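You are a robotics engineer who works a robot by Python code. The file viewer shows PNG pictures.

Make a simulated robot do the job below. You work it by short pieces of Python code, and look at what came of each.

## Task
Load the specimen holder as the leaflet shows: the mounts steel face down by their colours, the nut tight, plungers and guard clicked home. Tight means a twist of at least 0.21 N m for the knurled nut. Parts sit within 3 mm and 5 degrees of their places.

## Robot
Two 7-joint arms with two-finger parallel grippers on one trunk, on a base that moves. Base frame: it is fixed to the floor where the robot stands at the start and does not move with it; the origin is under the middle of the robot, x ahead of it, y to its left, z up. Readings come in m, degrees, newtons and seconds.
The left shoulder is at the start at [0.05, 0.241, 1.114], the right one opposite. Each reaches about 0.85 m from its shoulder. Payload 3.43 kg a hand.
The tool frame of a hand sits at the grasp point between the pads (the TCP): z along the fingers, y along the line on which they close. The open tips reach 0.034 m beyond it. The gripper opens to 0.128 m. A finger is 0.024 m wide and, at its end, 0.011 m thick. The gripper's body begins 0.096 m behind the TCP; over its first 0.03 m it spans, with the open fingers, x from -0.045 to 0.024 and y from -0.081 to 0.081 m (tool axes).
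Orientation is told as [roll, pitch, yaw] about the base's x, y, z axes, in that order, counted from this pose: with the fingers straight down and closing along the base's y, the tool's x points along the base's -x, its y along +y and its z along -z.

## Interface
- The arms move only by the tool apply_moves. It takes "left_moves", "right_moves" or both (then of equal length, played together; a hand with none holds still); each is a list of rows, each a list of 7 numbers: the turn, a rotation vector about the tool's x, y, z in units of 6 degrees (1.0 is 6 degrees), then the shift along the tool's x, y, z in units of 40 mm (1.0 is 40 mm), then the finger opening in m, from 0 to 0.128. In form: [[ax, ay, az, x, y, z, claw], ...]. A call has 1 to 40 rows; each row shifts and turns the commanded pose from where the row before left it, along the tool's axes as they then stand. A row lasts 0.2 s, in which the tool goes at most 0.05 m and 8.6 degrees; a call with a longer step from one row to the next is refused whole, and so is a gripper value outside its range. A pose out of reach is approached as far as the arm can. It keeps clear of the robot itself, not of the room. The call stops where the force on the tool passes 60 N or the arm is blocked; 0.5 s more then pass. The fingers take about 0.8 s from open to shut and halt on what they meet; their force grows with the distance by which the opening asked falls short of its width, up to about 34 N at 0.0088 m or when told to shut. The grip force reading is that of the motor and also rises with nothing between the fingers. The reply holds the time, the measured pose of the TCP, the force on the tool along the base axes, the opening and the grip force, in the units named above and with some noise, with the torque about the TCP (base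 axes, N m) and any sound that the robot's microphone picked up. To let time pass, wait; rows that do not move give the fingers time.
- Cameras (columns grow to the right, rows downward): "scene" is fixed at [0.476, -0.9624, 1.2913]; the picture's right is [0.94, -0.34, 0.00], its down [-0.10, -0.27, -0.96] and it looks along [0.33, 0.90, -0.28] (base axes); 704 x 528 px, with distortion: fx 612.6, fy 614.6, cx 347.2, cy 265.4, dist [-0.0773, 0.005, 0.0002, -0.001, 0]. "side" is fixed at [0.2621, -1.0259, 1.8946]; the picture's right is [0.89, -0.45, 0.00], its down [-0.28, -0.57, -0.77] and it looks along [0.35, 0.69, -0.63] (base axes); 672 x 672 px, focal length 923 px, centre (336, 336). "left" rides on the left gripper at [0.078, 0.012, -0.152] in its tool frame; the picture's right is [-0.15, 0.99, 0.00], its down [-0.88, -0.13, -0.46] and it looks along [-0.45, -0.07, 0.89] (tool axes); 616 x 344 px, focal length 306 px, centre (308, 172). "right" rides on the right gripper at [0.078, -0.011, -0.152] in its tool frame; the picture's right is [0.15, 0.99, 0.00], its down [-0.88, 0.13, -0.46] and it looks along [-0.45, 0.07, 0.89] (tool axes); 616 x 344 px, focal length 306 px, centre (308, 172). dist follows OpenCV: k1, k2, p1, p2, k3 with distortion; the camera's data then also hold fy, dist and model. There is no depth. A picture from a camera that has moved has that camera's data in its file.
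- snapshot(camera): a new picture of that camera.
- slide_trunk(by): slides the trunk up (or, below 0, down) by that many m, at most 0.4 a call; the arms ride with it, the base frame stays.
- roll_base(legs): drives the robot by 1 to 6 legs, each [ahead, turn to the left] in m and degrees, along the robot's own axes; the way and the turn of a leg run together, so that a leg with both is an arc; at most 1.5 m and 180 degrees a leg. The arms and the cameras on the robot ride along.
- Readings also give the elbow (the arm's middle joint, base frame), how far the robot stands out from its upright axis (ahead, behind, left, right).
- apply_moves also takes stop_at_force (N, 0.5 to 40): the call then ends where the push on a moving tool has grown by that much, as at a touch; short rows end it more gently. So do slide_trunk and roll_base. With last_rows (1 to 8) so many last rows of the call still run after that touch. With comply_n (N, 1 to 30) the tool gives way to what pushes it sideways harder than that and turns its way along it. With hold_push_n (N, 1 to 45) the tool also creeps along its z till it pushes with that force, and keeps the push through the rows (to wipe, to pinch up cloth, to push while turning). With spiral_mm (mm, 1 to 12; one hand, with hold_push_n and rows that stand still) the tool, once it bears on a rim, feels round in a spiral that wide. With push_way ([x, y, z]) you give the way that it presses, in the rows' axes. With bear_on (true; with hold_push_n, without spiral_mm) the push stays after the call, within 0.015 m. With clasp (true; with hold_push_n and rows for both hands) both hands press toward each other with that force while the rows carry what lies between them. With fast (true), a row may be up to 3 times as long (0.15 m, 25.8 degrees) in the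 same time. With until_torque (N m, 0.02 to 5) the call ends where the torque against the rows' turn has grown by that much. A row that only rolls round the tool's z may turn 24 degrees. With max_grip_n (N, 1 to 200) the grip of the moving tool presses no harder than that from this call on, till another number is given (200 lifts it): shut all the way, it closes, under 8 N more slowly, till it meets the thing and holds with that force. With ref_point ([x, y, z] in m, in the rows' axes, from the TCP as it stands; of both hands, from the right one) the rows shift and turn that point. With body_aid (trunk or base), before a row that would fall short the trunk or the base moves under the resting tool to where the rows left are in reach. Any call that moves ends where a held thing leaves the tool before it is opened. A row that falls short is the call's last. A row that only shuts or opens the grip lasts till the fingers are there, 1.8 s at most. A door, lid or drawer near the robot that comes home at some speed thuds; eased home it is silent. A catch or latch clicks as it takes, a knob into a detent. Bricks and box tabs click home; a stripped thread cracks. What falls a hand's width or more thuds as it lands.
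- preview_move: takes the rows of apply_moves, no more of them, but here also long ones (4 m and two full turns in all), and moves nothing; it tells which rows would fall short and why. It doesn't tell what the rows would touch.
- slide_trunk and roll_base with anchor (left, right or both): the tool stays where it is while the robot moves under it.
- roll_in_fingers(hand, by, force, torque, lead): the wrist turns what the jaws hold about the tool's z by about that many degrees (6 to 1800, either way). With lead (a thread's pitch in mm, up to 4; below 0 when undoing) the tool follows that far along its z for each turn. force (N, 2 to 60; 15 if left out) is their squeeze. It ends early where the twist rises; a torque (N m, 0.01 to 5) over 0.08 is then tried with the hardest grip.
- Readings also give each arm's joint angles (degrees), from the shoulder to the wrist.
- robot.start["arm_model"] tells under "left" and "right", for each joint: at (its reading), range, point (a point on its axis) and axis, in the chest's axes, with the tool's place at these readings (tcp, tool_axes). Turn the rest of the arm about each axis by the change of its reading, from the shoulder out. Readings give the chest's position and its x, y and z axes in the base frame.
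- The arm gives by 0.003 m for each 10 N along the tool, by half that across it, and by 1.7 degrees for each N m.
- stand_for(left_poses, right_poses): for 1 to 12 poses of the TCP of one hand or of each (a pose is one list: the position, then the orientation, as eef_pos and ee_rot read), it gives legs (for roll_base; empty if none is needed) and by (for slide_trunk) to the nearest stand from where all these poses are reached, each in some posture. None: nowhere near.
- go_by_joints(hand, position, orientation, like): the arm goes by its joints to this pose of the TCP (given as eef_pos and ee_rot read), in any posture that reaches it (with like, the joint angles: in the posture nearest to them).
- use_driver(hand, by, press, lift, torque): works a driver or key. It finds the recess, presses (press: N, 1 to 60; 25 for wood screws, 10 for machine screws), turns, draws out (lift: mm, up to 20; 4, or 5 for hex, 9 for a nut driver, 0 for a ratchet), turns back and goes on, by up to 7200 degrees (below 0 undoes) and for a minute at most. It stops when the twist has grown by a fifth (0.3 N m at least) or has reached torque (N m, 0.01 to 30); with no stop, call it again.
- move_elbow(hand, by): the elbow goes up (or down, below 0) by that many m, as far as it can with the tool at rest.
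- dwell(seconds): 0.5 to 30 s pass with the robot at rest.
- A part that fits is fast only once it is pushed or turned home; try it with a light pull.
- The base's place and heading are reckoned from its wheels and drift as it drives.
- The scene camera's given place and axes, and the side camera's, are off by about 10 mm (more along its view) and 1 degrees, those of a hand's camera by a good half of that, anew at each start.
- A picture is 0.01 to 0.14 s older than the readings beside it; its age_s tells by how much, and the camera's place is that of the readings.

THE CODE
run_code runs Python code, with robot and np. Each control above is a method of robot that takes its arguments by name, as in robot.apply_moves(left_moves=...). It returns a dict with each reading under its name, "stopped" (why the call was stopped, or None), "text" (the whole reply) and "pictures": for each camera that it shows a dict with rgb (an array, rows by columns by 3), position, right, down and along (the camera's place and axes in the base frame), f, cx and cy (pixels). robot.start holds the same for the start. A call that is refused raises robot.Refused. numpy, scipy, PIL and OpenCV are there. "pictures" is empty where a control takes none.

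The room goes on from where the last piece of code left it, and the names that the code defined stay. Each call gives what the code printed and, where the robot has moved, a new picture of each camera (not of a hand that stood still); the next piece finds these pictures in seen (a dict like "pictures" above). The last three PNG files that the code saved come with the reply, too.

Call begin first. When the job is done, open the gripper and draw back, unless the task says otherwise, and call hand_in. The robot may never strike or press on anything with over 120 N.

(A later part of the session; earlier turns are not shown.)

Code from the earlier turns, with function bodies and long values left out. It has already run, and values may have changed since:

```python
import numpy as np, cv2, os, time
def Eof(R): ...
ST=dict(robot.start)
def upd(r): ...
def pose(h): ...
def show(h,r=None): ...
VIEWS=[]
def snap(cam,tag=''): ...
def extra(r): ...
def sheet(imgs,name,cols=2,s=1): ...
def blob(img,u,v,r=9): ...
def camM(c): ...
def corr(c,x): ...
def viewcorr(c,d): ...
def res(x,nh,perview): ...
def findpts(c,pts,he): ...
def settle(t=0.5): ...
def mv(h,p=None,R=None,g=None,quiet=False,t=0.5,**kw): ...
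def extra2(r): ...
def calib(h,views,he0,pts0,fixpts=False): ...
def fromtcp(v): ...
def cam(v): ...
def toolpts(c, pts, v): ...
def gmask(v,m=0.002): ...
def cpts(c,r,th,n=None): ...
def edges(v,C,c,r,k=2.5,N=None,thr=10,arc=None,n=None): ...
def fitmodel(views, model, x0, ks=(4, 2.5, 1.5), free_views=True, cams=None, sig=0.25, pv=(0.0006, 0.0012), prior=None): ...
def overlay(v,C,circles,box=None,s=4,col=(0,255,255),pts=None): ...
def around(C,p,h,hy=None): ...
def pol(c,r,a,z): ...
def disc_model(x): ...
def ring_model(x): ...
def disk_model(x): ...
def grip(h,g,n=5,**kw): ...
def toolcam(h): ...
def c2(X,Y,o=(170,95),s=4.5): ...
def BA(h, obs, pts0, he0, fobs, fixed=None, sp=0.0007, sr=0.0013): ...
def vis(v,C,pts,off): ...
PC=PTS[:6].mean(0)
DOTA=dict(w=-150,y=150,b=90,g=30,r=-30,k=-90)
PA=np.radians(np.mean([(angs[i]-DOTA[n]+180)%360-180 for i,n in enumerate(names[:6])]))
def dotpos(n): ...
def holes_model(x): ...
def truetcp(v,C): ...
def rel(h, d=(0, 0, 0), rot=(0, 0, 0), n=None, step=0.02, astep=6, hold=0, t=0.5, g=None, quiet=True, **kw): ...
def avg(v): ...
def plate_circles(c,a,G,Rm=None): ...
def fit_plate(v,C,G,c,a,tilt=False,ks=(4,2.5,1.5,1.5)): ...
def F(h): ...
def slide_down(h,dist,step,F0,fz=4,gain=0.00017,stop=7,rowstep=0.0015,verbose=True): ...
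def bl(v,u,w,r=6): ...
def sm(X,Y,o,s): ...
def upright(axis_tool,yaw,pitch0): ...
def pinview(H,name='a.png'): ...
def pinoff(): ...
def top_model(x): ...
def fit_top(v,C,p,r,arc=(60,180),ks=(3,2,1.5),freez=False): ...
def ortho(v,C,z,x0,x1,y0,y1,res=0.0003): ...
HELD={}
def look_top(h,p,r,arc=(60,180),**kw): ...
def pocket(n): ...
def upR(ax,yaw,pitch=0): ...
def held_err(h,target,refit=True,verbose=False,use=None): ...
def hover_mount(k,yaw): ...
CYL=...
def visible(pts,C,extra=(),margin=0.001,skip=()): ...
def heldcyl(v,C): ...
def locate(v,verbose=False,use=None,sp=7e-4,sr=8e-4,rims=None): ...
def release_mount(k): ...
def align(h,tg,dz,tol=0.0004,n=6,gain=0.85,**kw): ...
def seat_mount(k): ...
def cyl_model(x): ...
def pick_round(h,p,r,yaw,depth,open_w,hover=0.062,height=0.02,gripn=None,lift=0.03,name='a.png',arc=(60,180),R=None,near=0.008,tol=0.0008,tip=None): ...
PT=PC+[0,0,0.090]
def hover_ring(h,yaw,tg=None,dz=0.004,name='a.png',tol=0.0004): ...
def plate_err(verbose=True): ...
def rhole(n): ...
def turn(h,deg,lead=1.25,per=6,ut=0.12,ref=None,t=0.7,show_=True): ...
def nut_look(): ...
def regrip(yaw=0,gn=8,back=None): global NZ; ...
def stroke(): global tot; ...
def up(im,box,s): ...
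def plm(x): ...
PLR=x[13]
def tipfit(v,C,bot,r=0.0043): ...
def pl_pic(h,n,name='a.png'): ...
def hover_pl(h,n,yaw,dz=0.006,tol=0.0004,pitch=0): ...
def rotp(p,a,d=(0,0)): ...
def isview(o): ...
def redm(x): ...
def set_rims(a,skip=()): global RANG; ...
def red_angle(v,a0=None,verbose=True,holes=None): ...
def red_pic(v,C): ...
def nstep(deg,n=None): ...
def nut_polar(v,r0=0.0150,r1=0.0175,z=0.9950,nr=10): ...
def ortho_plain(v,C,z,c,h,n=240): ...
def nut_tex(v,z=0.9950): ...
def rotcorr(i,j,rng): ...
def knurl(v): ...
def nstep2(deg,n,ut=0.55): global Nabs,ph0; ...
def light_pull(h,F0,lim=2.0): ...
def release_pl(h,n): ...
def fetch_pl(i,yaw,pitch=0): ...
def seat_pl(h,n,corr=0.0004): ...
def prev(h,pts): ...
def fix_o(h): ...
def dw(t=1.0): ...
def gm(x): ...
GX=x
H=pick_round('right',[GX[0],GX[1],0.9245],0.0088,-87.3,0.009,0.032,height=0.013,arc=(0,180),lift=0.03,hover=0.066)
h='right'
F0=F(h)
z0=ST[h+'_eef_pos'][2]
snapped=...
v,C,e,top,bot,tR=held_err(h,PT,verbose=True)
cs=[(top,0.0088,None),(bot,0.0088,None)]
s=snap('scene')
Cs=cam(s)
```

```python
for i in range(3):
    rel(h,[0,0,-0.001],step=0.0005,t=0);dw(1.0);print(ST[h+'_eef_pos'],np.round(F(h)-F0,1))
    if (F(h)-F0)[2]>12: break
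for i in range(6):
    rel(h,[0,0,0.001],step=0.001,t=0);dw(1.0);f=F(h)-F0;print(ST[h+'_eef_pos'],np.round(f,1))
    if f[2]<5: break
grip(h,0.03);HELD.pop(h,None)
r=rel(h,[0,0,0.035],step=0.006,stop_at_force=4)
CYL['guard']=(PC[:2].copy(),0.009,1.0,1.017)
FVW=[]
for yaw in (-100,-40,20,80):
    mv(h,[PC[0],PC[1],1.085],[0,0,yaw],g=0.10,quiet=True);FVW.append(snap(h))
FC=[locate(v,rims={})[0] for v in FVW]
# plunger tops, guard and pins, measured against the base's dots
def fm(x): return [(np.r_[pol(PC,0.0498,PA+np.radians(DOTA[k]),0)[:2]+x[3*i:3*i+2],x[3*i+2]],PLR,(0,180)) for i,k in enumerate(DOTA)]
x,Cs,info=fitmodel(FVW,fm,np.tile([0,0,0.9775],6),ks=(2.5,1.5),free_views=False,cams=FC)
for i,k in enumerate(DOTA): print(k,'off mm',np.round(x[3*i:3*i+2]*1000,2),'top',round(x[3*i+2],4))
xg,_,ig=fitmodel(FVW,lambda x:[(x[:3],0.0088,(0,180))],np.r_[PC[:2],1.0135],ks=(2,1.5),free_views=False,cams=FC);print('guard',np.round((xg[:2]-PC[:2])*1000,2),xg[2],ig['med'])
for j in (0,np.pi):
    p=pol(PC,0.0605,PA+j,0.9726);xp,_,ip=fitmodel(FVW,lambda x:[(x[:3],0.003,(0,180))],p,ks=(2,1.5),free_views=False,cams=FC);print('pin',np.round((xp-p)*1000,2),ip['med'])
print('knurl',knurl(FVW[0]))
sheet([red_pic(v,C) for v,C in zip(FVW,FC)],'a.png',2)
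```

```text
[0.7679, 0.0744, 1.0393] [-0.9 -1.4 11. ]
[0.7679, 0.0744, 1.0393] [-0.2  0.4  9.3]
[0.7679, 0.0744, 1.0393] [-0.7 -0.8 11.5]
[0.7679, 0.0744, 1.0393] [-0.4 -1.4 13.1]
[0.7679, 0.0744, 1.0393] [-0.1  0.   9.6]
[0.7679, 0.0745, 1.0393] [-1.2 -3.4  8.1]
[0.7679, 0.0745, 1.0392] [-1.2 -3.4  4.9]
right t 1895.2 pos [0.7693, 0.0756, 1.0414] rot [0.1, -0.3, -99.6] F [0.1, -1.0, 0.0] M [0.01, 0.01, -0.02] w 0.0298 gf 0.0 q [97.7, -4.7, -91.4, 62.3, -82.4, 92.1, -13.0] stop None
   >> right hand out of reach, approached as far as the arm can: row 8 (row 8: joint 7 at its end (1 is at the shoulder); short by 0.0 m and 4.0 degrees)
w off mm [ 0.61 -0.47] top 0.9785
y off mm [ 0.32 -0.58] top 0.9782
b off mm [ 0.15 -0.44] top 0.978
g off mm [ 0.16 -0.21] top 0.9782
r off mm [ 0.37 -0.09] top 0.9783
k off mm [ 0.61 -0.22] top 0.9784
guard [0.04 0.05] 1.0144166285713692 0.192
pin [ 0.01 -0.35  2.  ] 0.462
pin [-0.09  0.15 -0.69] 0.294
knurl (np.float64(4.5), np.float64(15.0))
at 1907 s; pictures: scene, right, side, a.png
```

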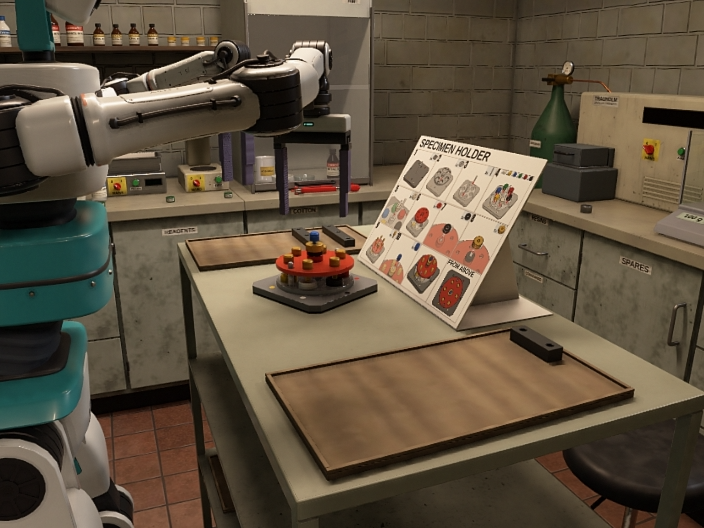

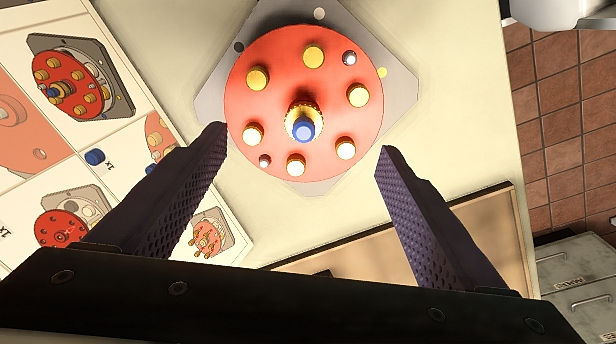

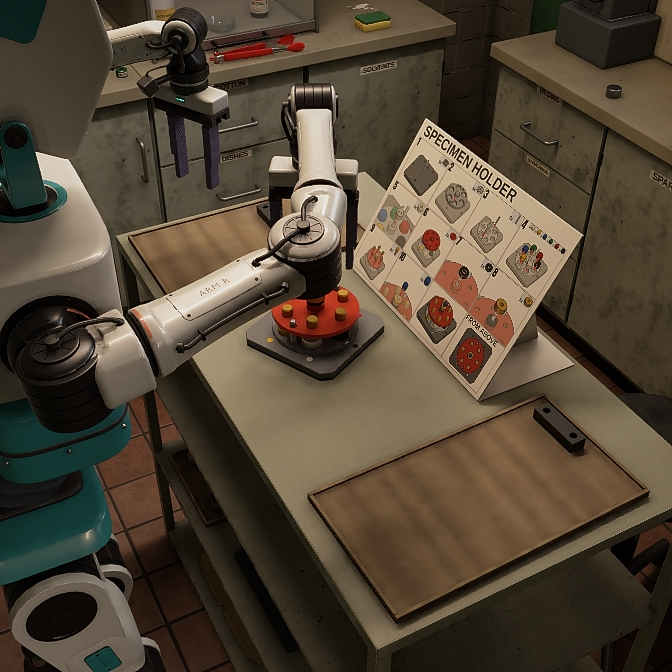

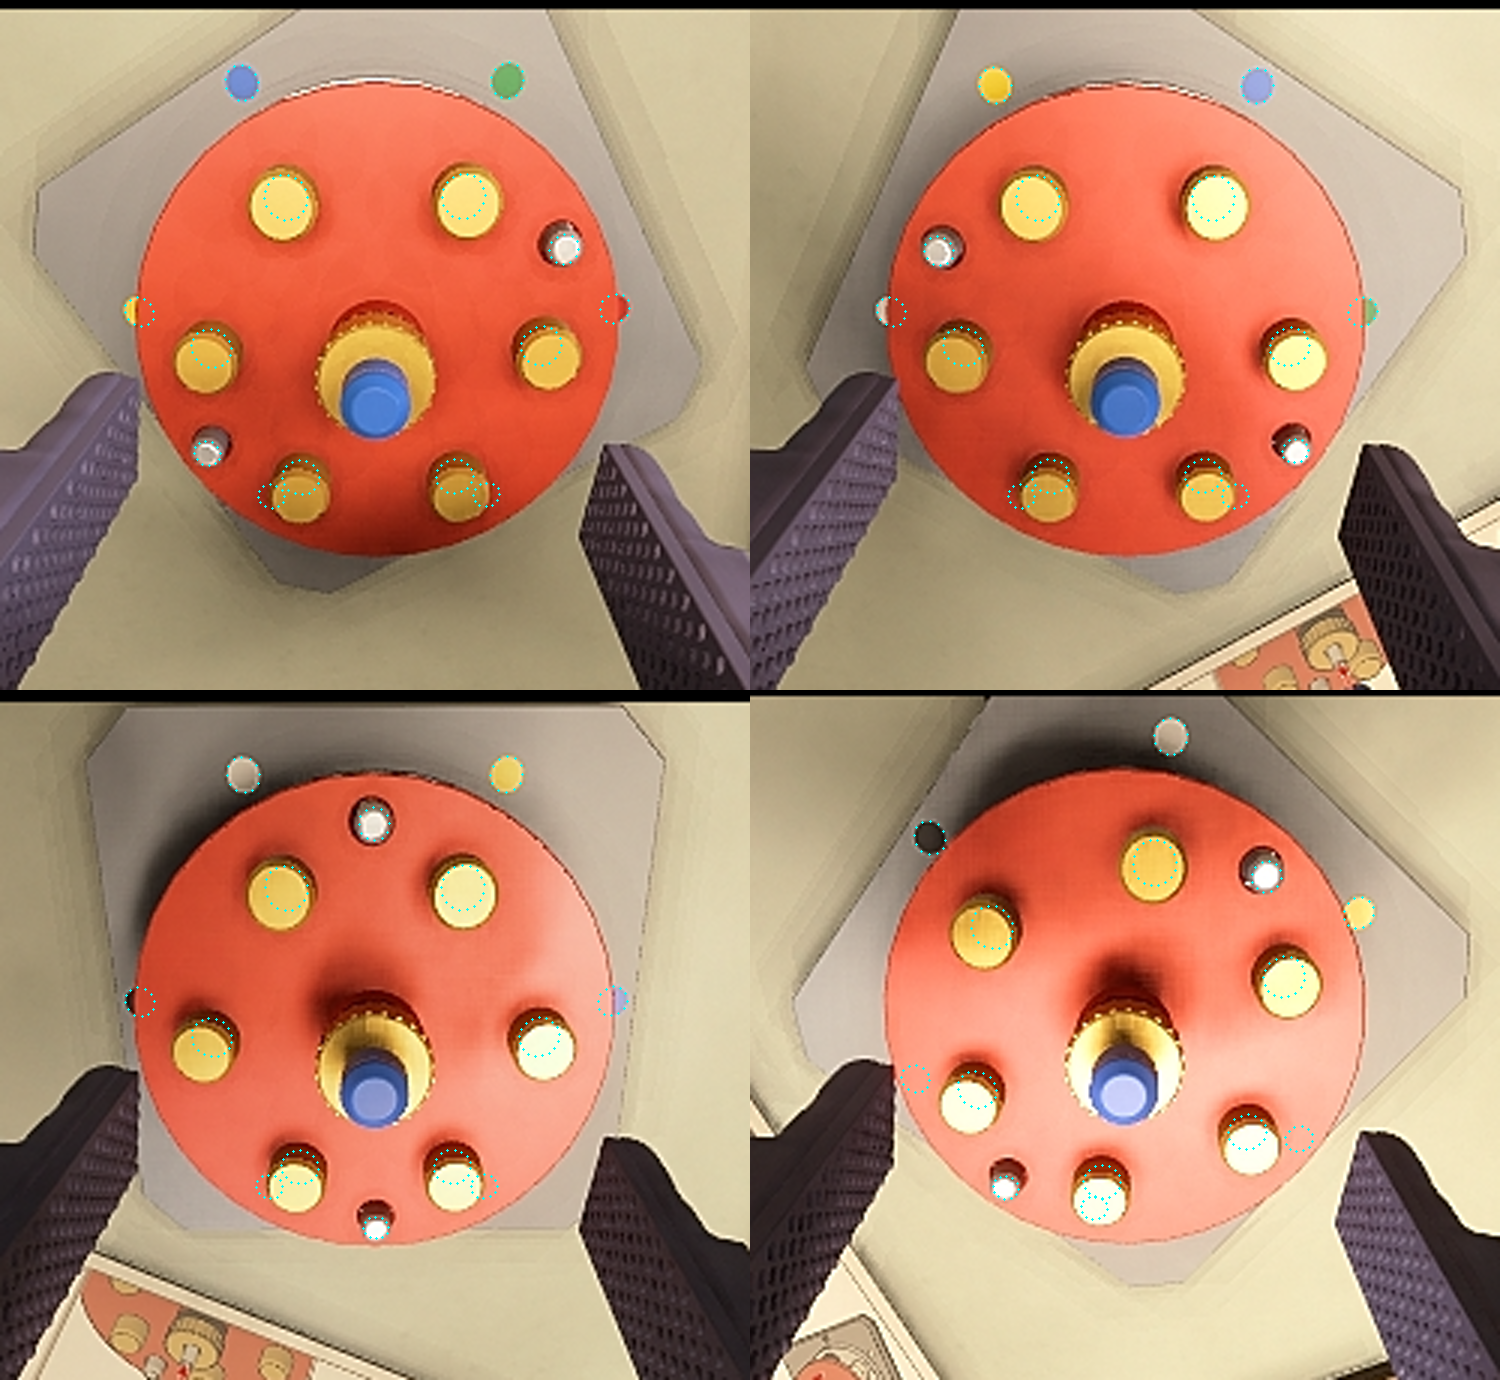

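```python
mv(h,[PC[0],PC[1],1.085],[0,0,-30],g=0.0,quiet=True);grip(h,0.0,n=4)
mv(h,[PC[0],PC[1],1.066],[0,0,-30],quiet=True,step=0.006);dw(1.0);F0=F(h)
r=rel(h,[0,0,-0.016],step=0.001,stop_at_force=5,t=0);dw(1.0);f=F(h)-F0;print(ST[h+'_eef_pos'],np.round(f,1))
for i in range(5):
    if f[2]>7: break
    rel(h,[0,0,-0.001],step=0.0005,t=0);dw(1.0);f=F(h)-F0;print(ST[h+'_eef_pos'],np.round(f,1))
rel(h,[0,0,0.05],step=0.006)
mv(h,[0.76,0.0,1.12],[0,0,-40],g=0.09,quiet=True)
mv(h,[0.74,-0.36,1.12],[0,0,-50])
dw(5.0)
s=snap('scene');sd=snap('side');ims=[]
for v in (VIEWS[258],s):
    C=cam(v);ims.append(overlay(v,C,[],around(C,PC+[0,0,0.045],66,46),7,pts=[pol(PC,0.0605,PA+j,0.9726) for j in (0,np.pi)]+[dotpos(k) for k in 'ywkr']))
C=cam(sd);ims.append(overlay(sd,C,[],around(C,PC+[0,0,0.03],75,58),6))
v=FVW[3];ims.append(cv2.resize(np.rot90(v['rgb'][20:135,15:135],1).copy(),None,fx=6,fy=6,interpolation=cv2.INTER_CUBIC))
sheet(ims,'a.png',2)
```

```text
right t 1912.6 pos [0.7674, 0.0719, 1.0869] rot [0.0, 0.3, -30.0] F [0.2, -0.5, 0.1] M [-0.01, 0.0, -0.02] w 0.0 gf 23.4 q [97.9, -4.5, -82.6, 61.6, -86.0, 99.6, -82.8] stop None
[0.7666, 0.0749, 1.0523] [ 0.  -0.4  3.5]
[0.7667, 0.0751, 1.0523] [-0.6 -2.   6.2]
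[0.7665, 0.0752, 1.0522] [ 0.3 -0.1 10.5]
right t 1930.6 pos [0.7392, -0.3591, 1.1208] rot [0.1, -0.2, -50.1] F [-0.2, 0.5, 1.2] M [0.01, 0.0, 0.03] w 0.0905 gf 0.0 q [103.7, 61.7, -84.3, 93.9, -82.2, 107.1, -96.1] stop None
at 1936 s; pictures: scene, right, side, a.png
```

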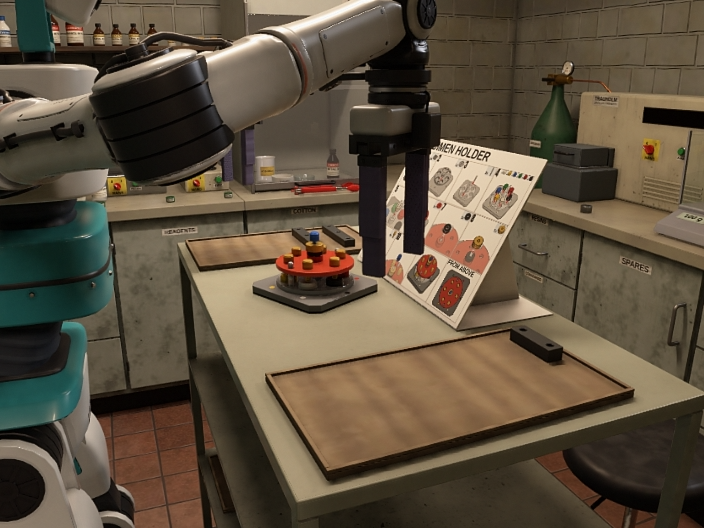

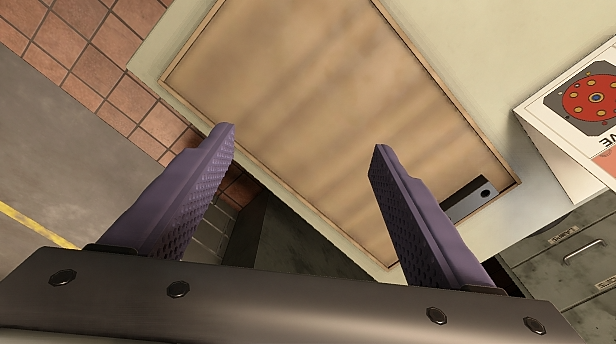

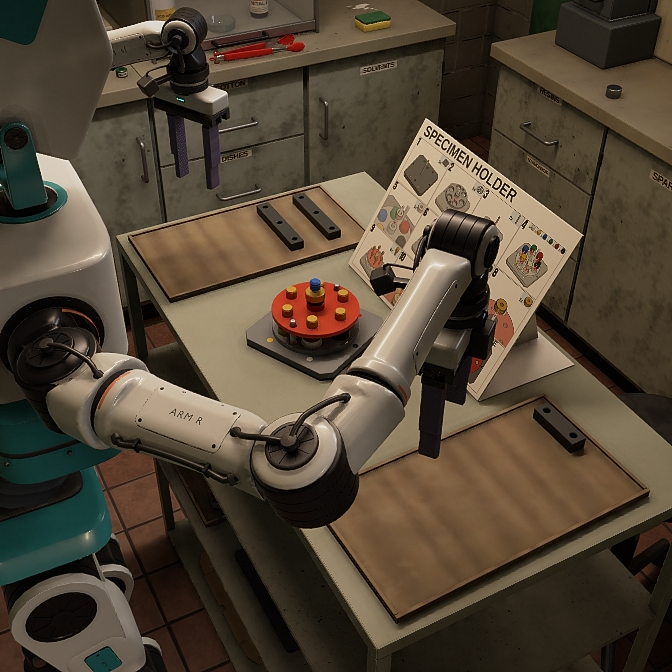

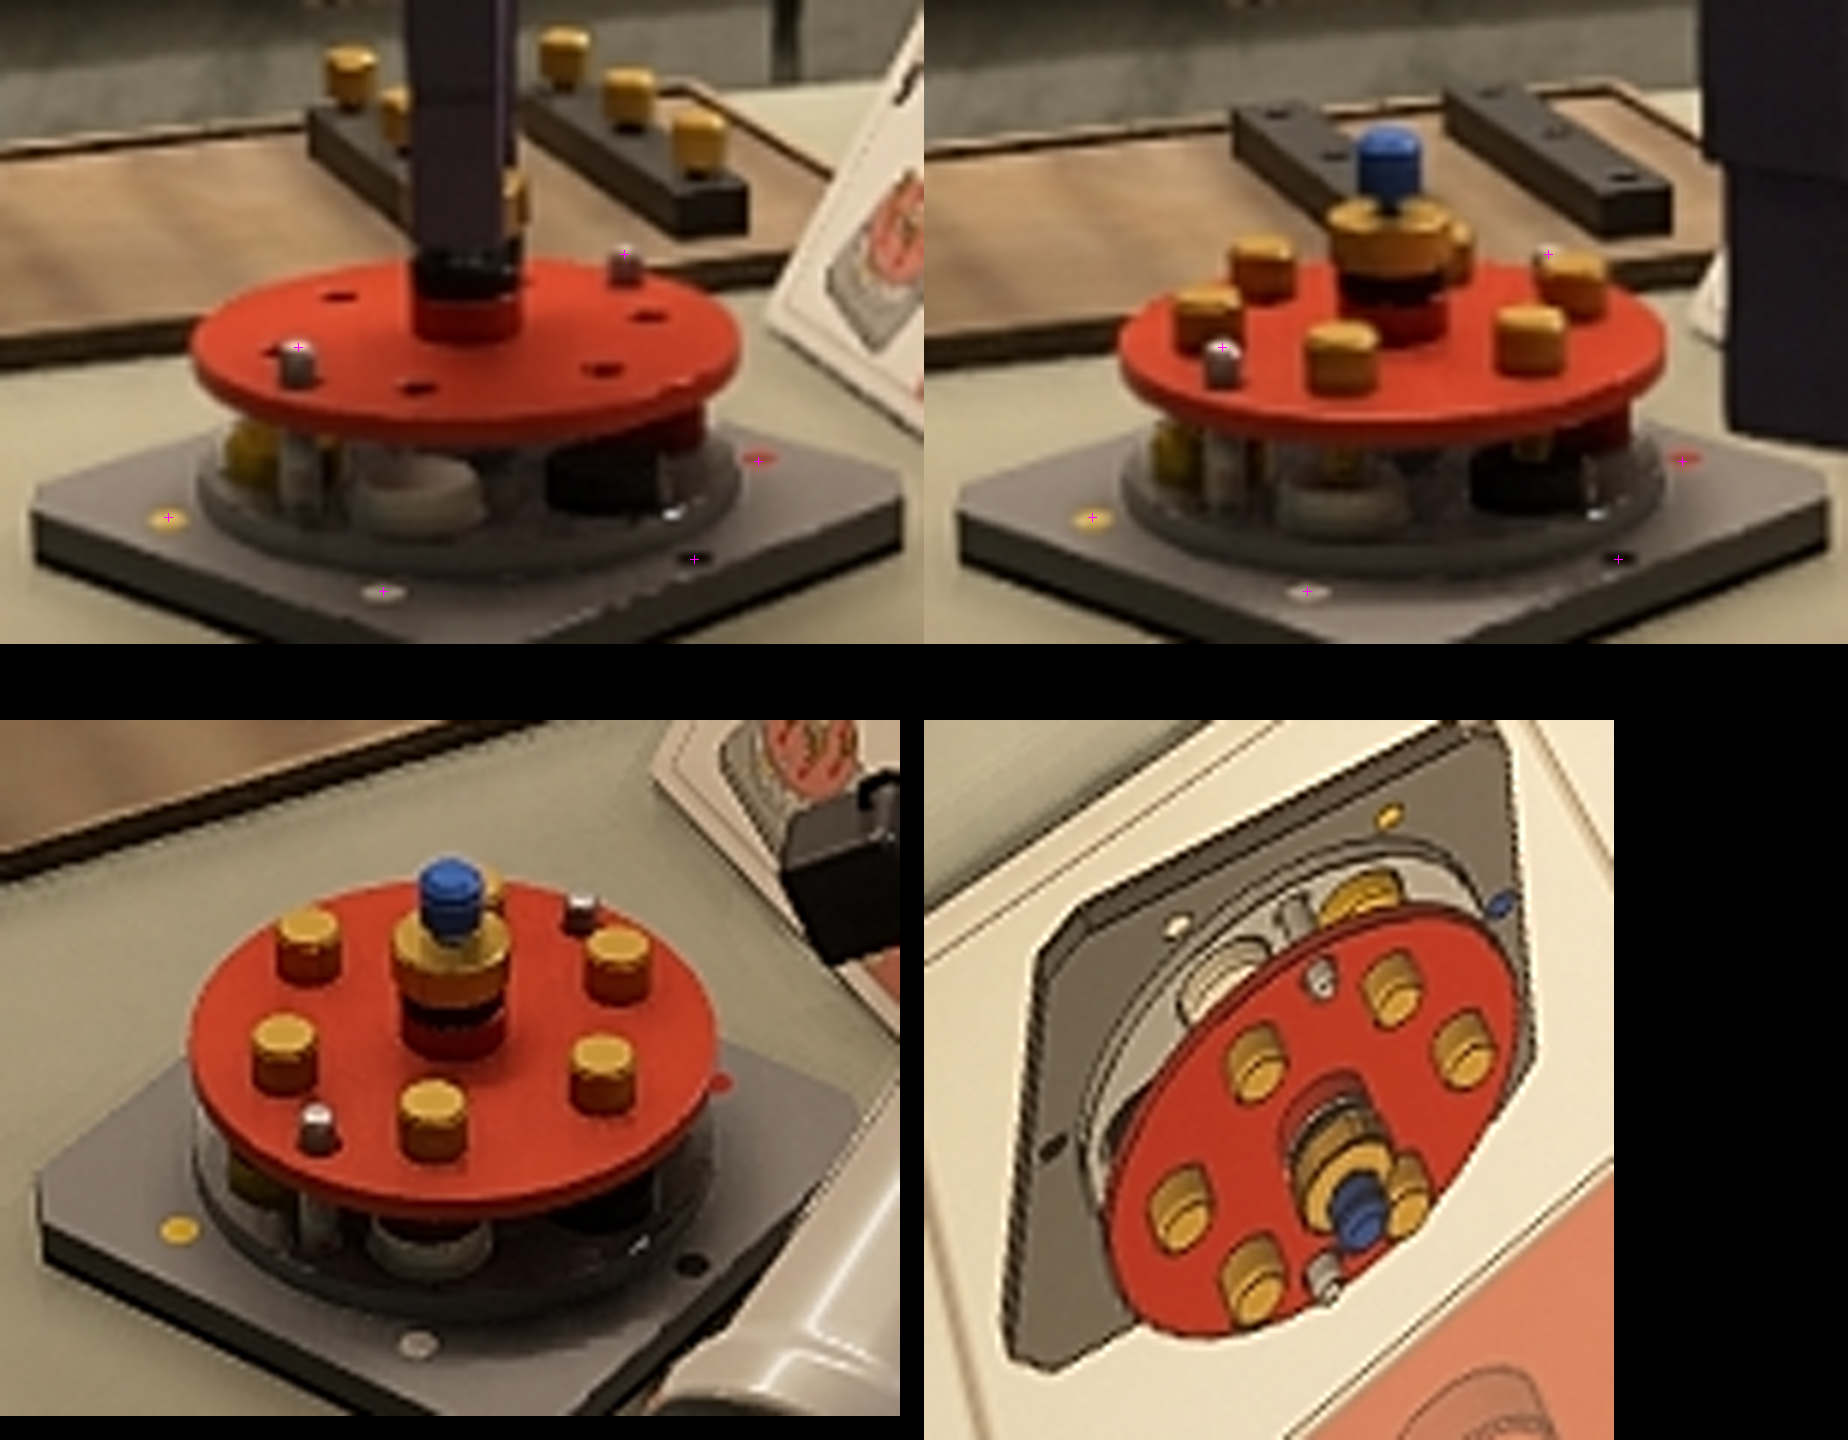

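Request:
hand_in()

```text
Handed in.
```

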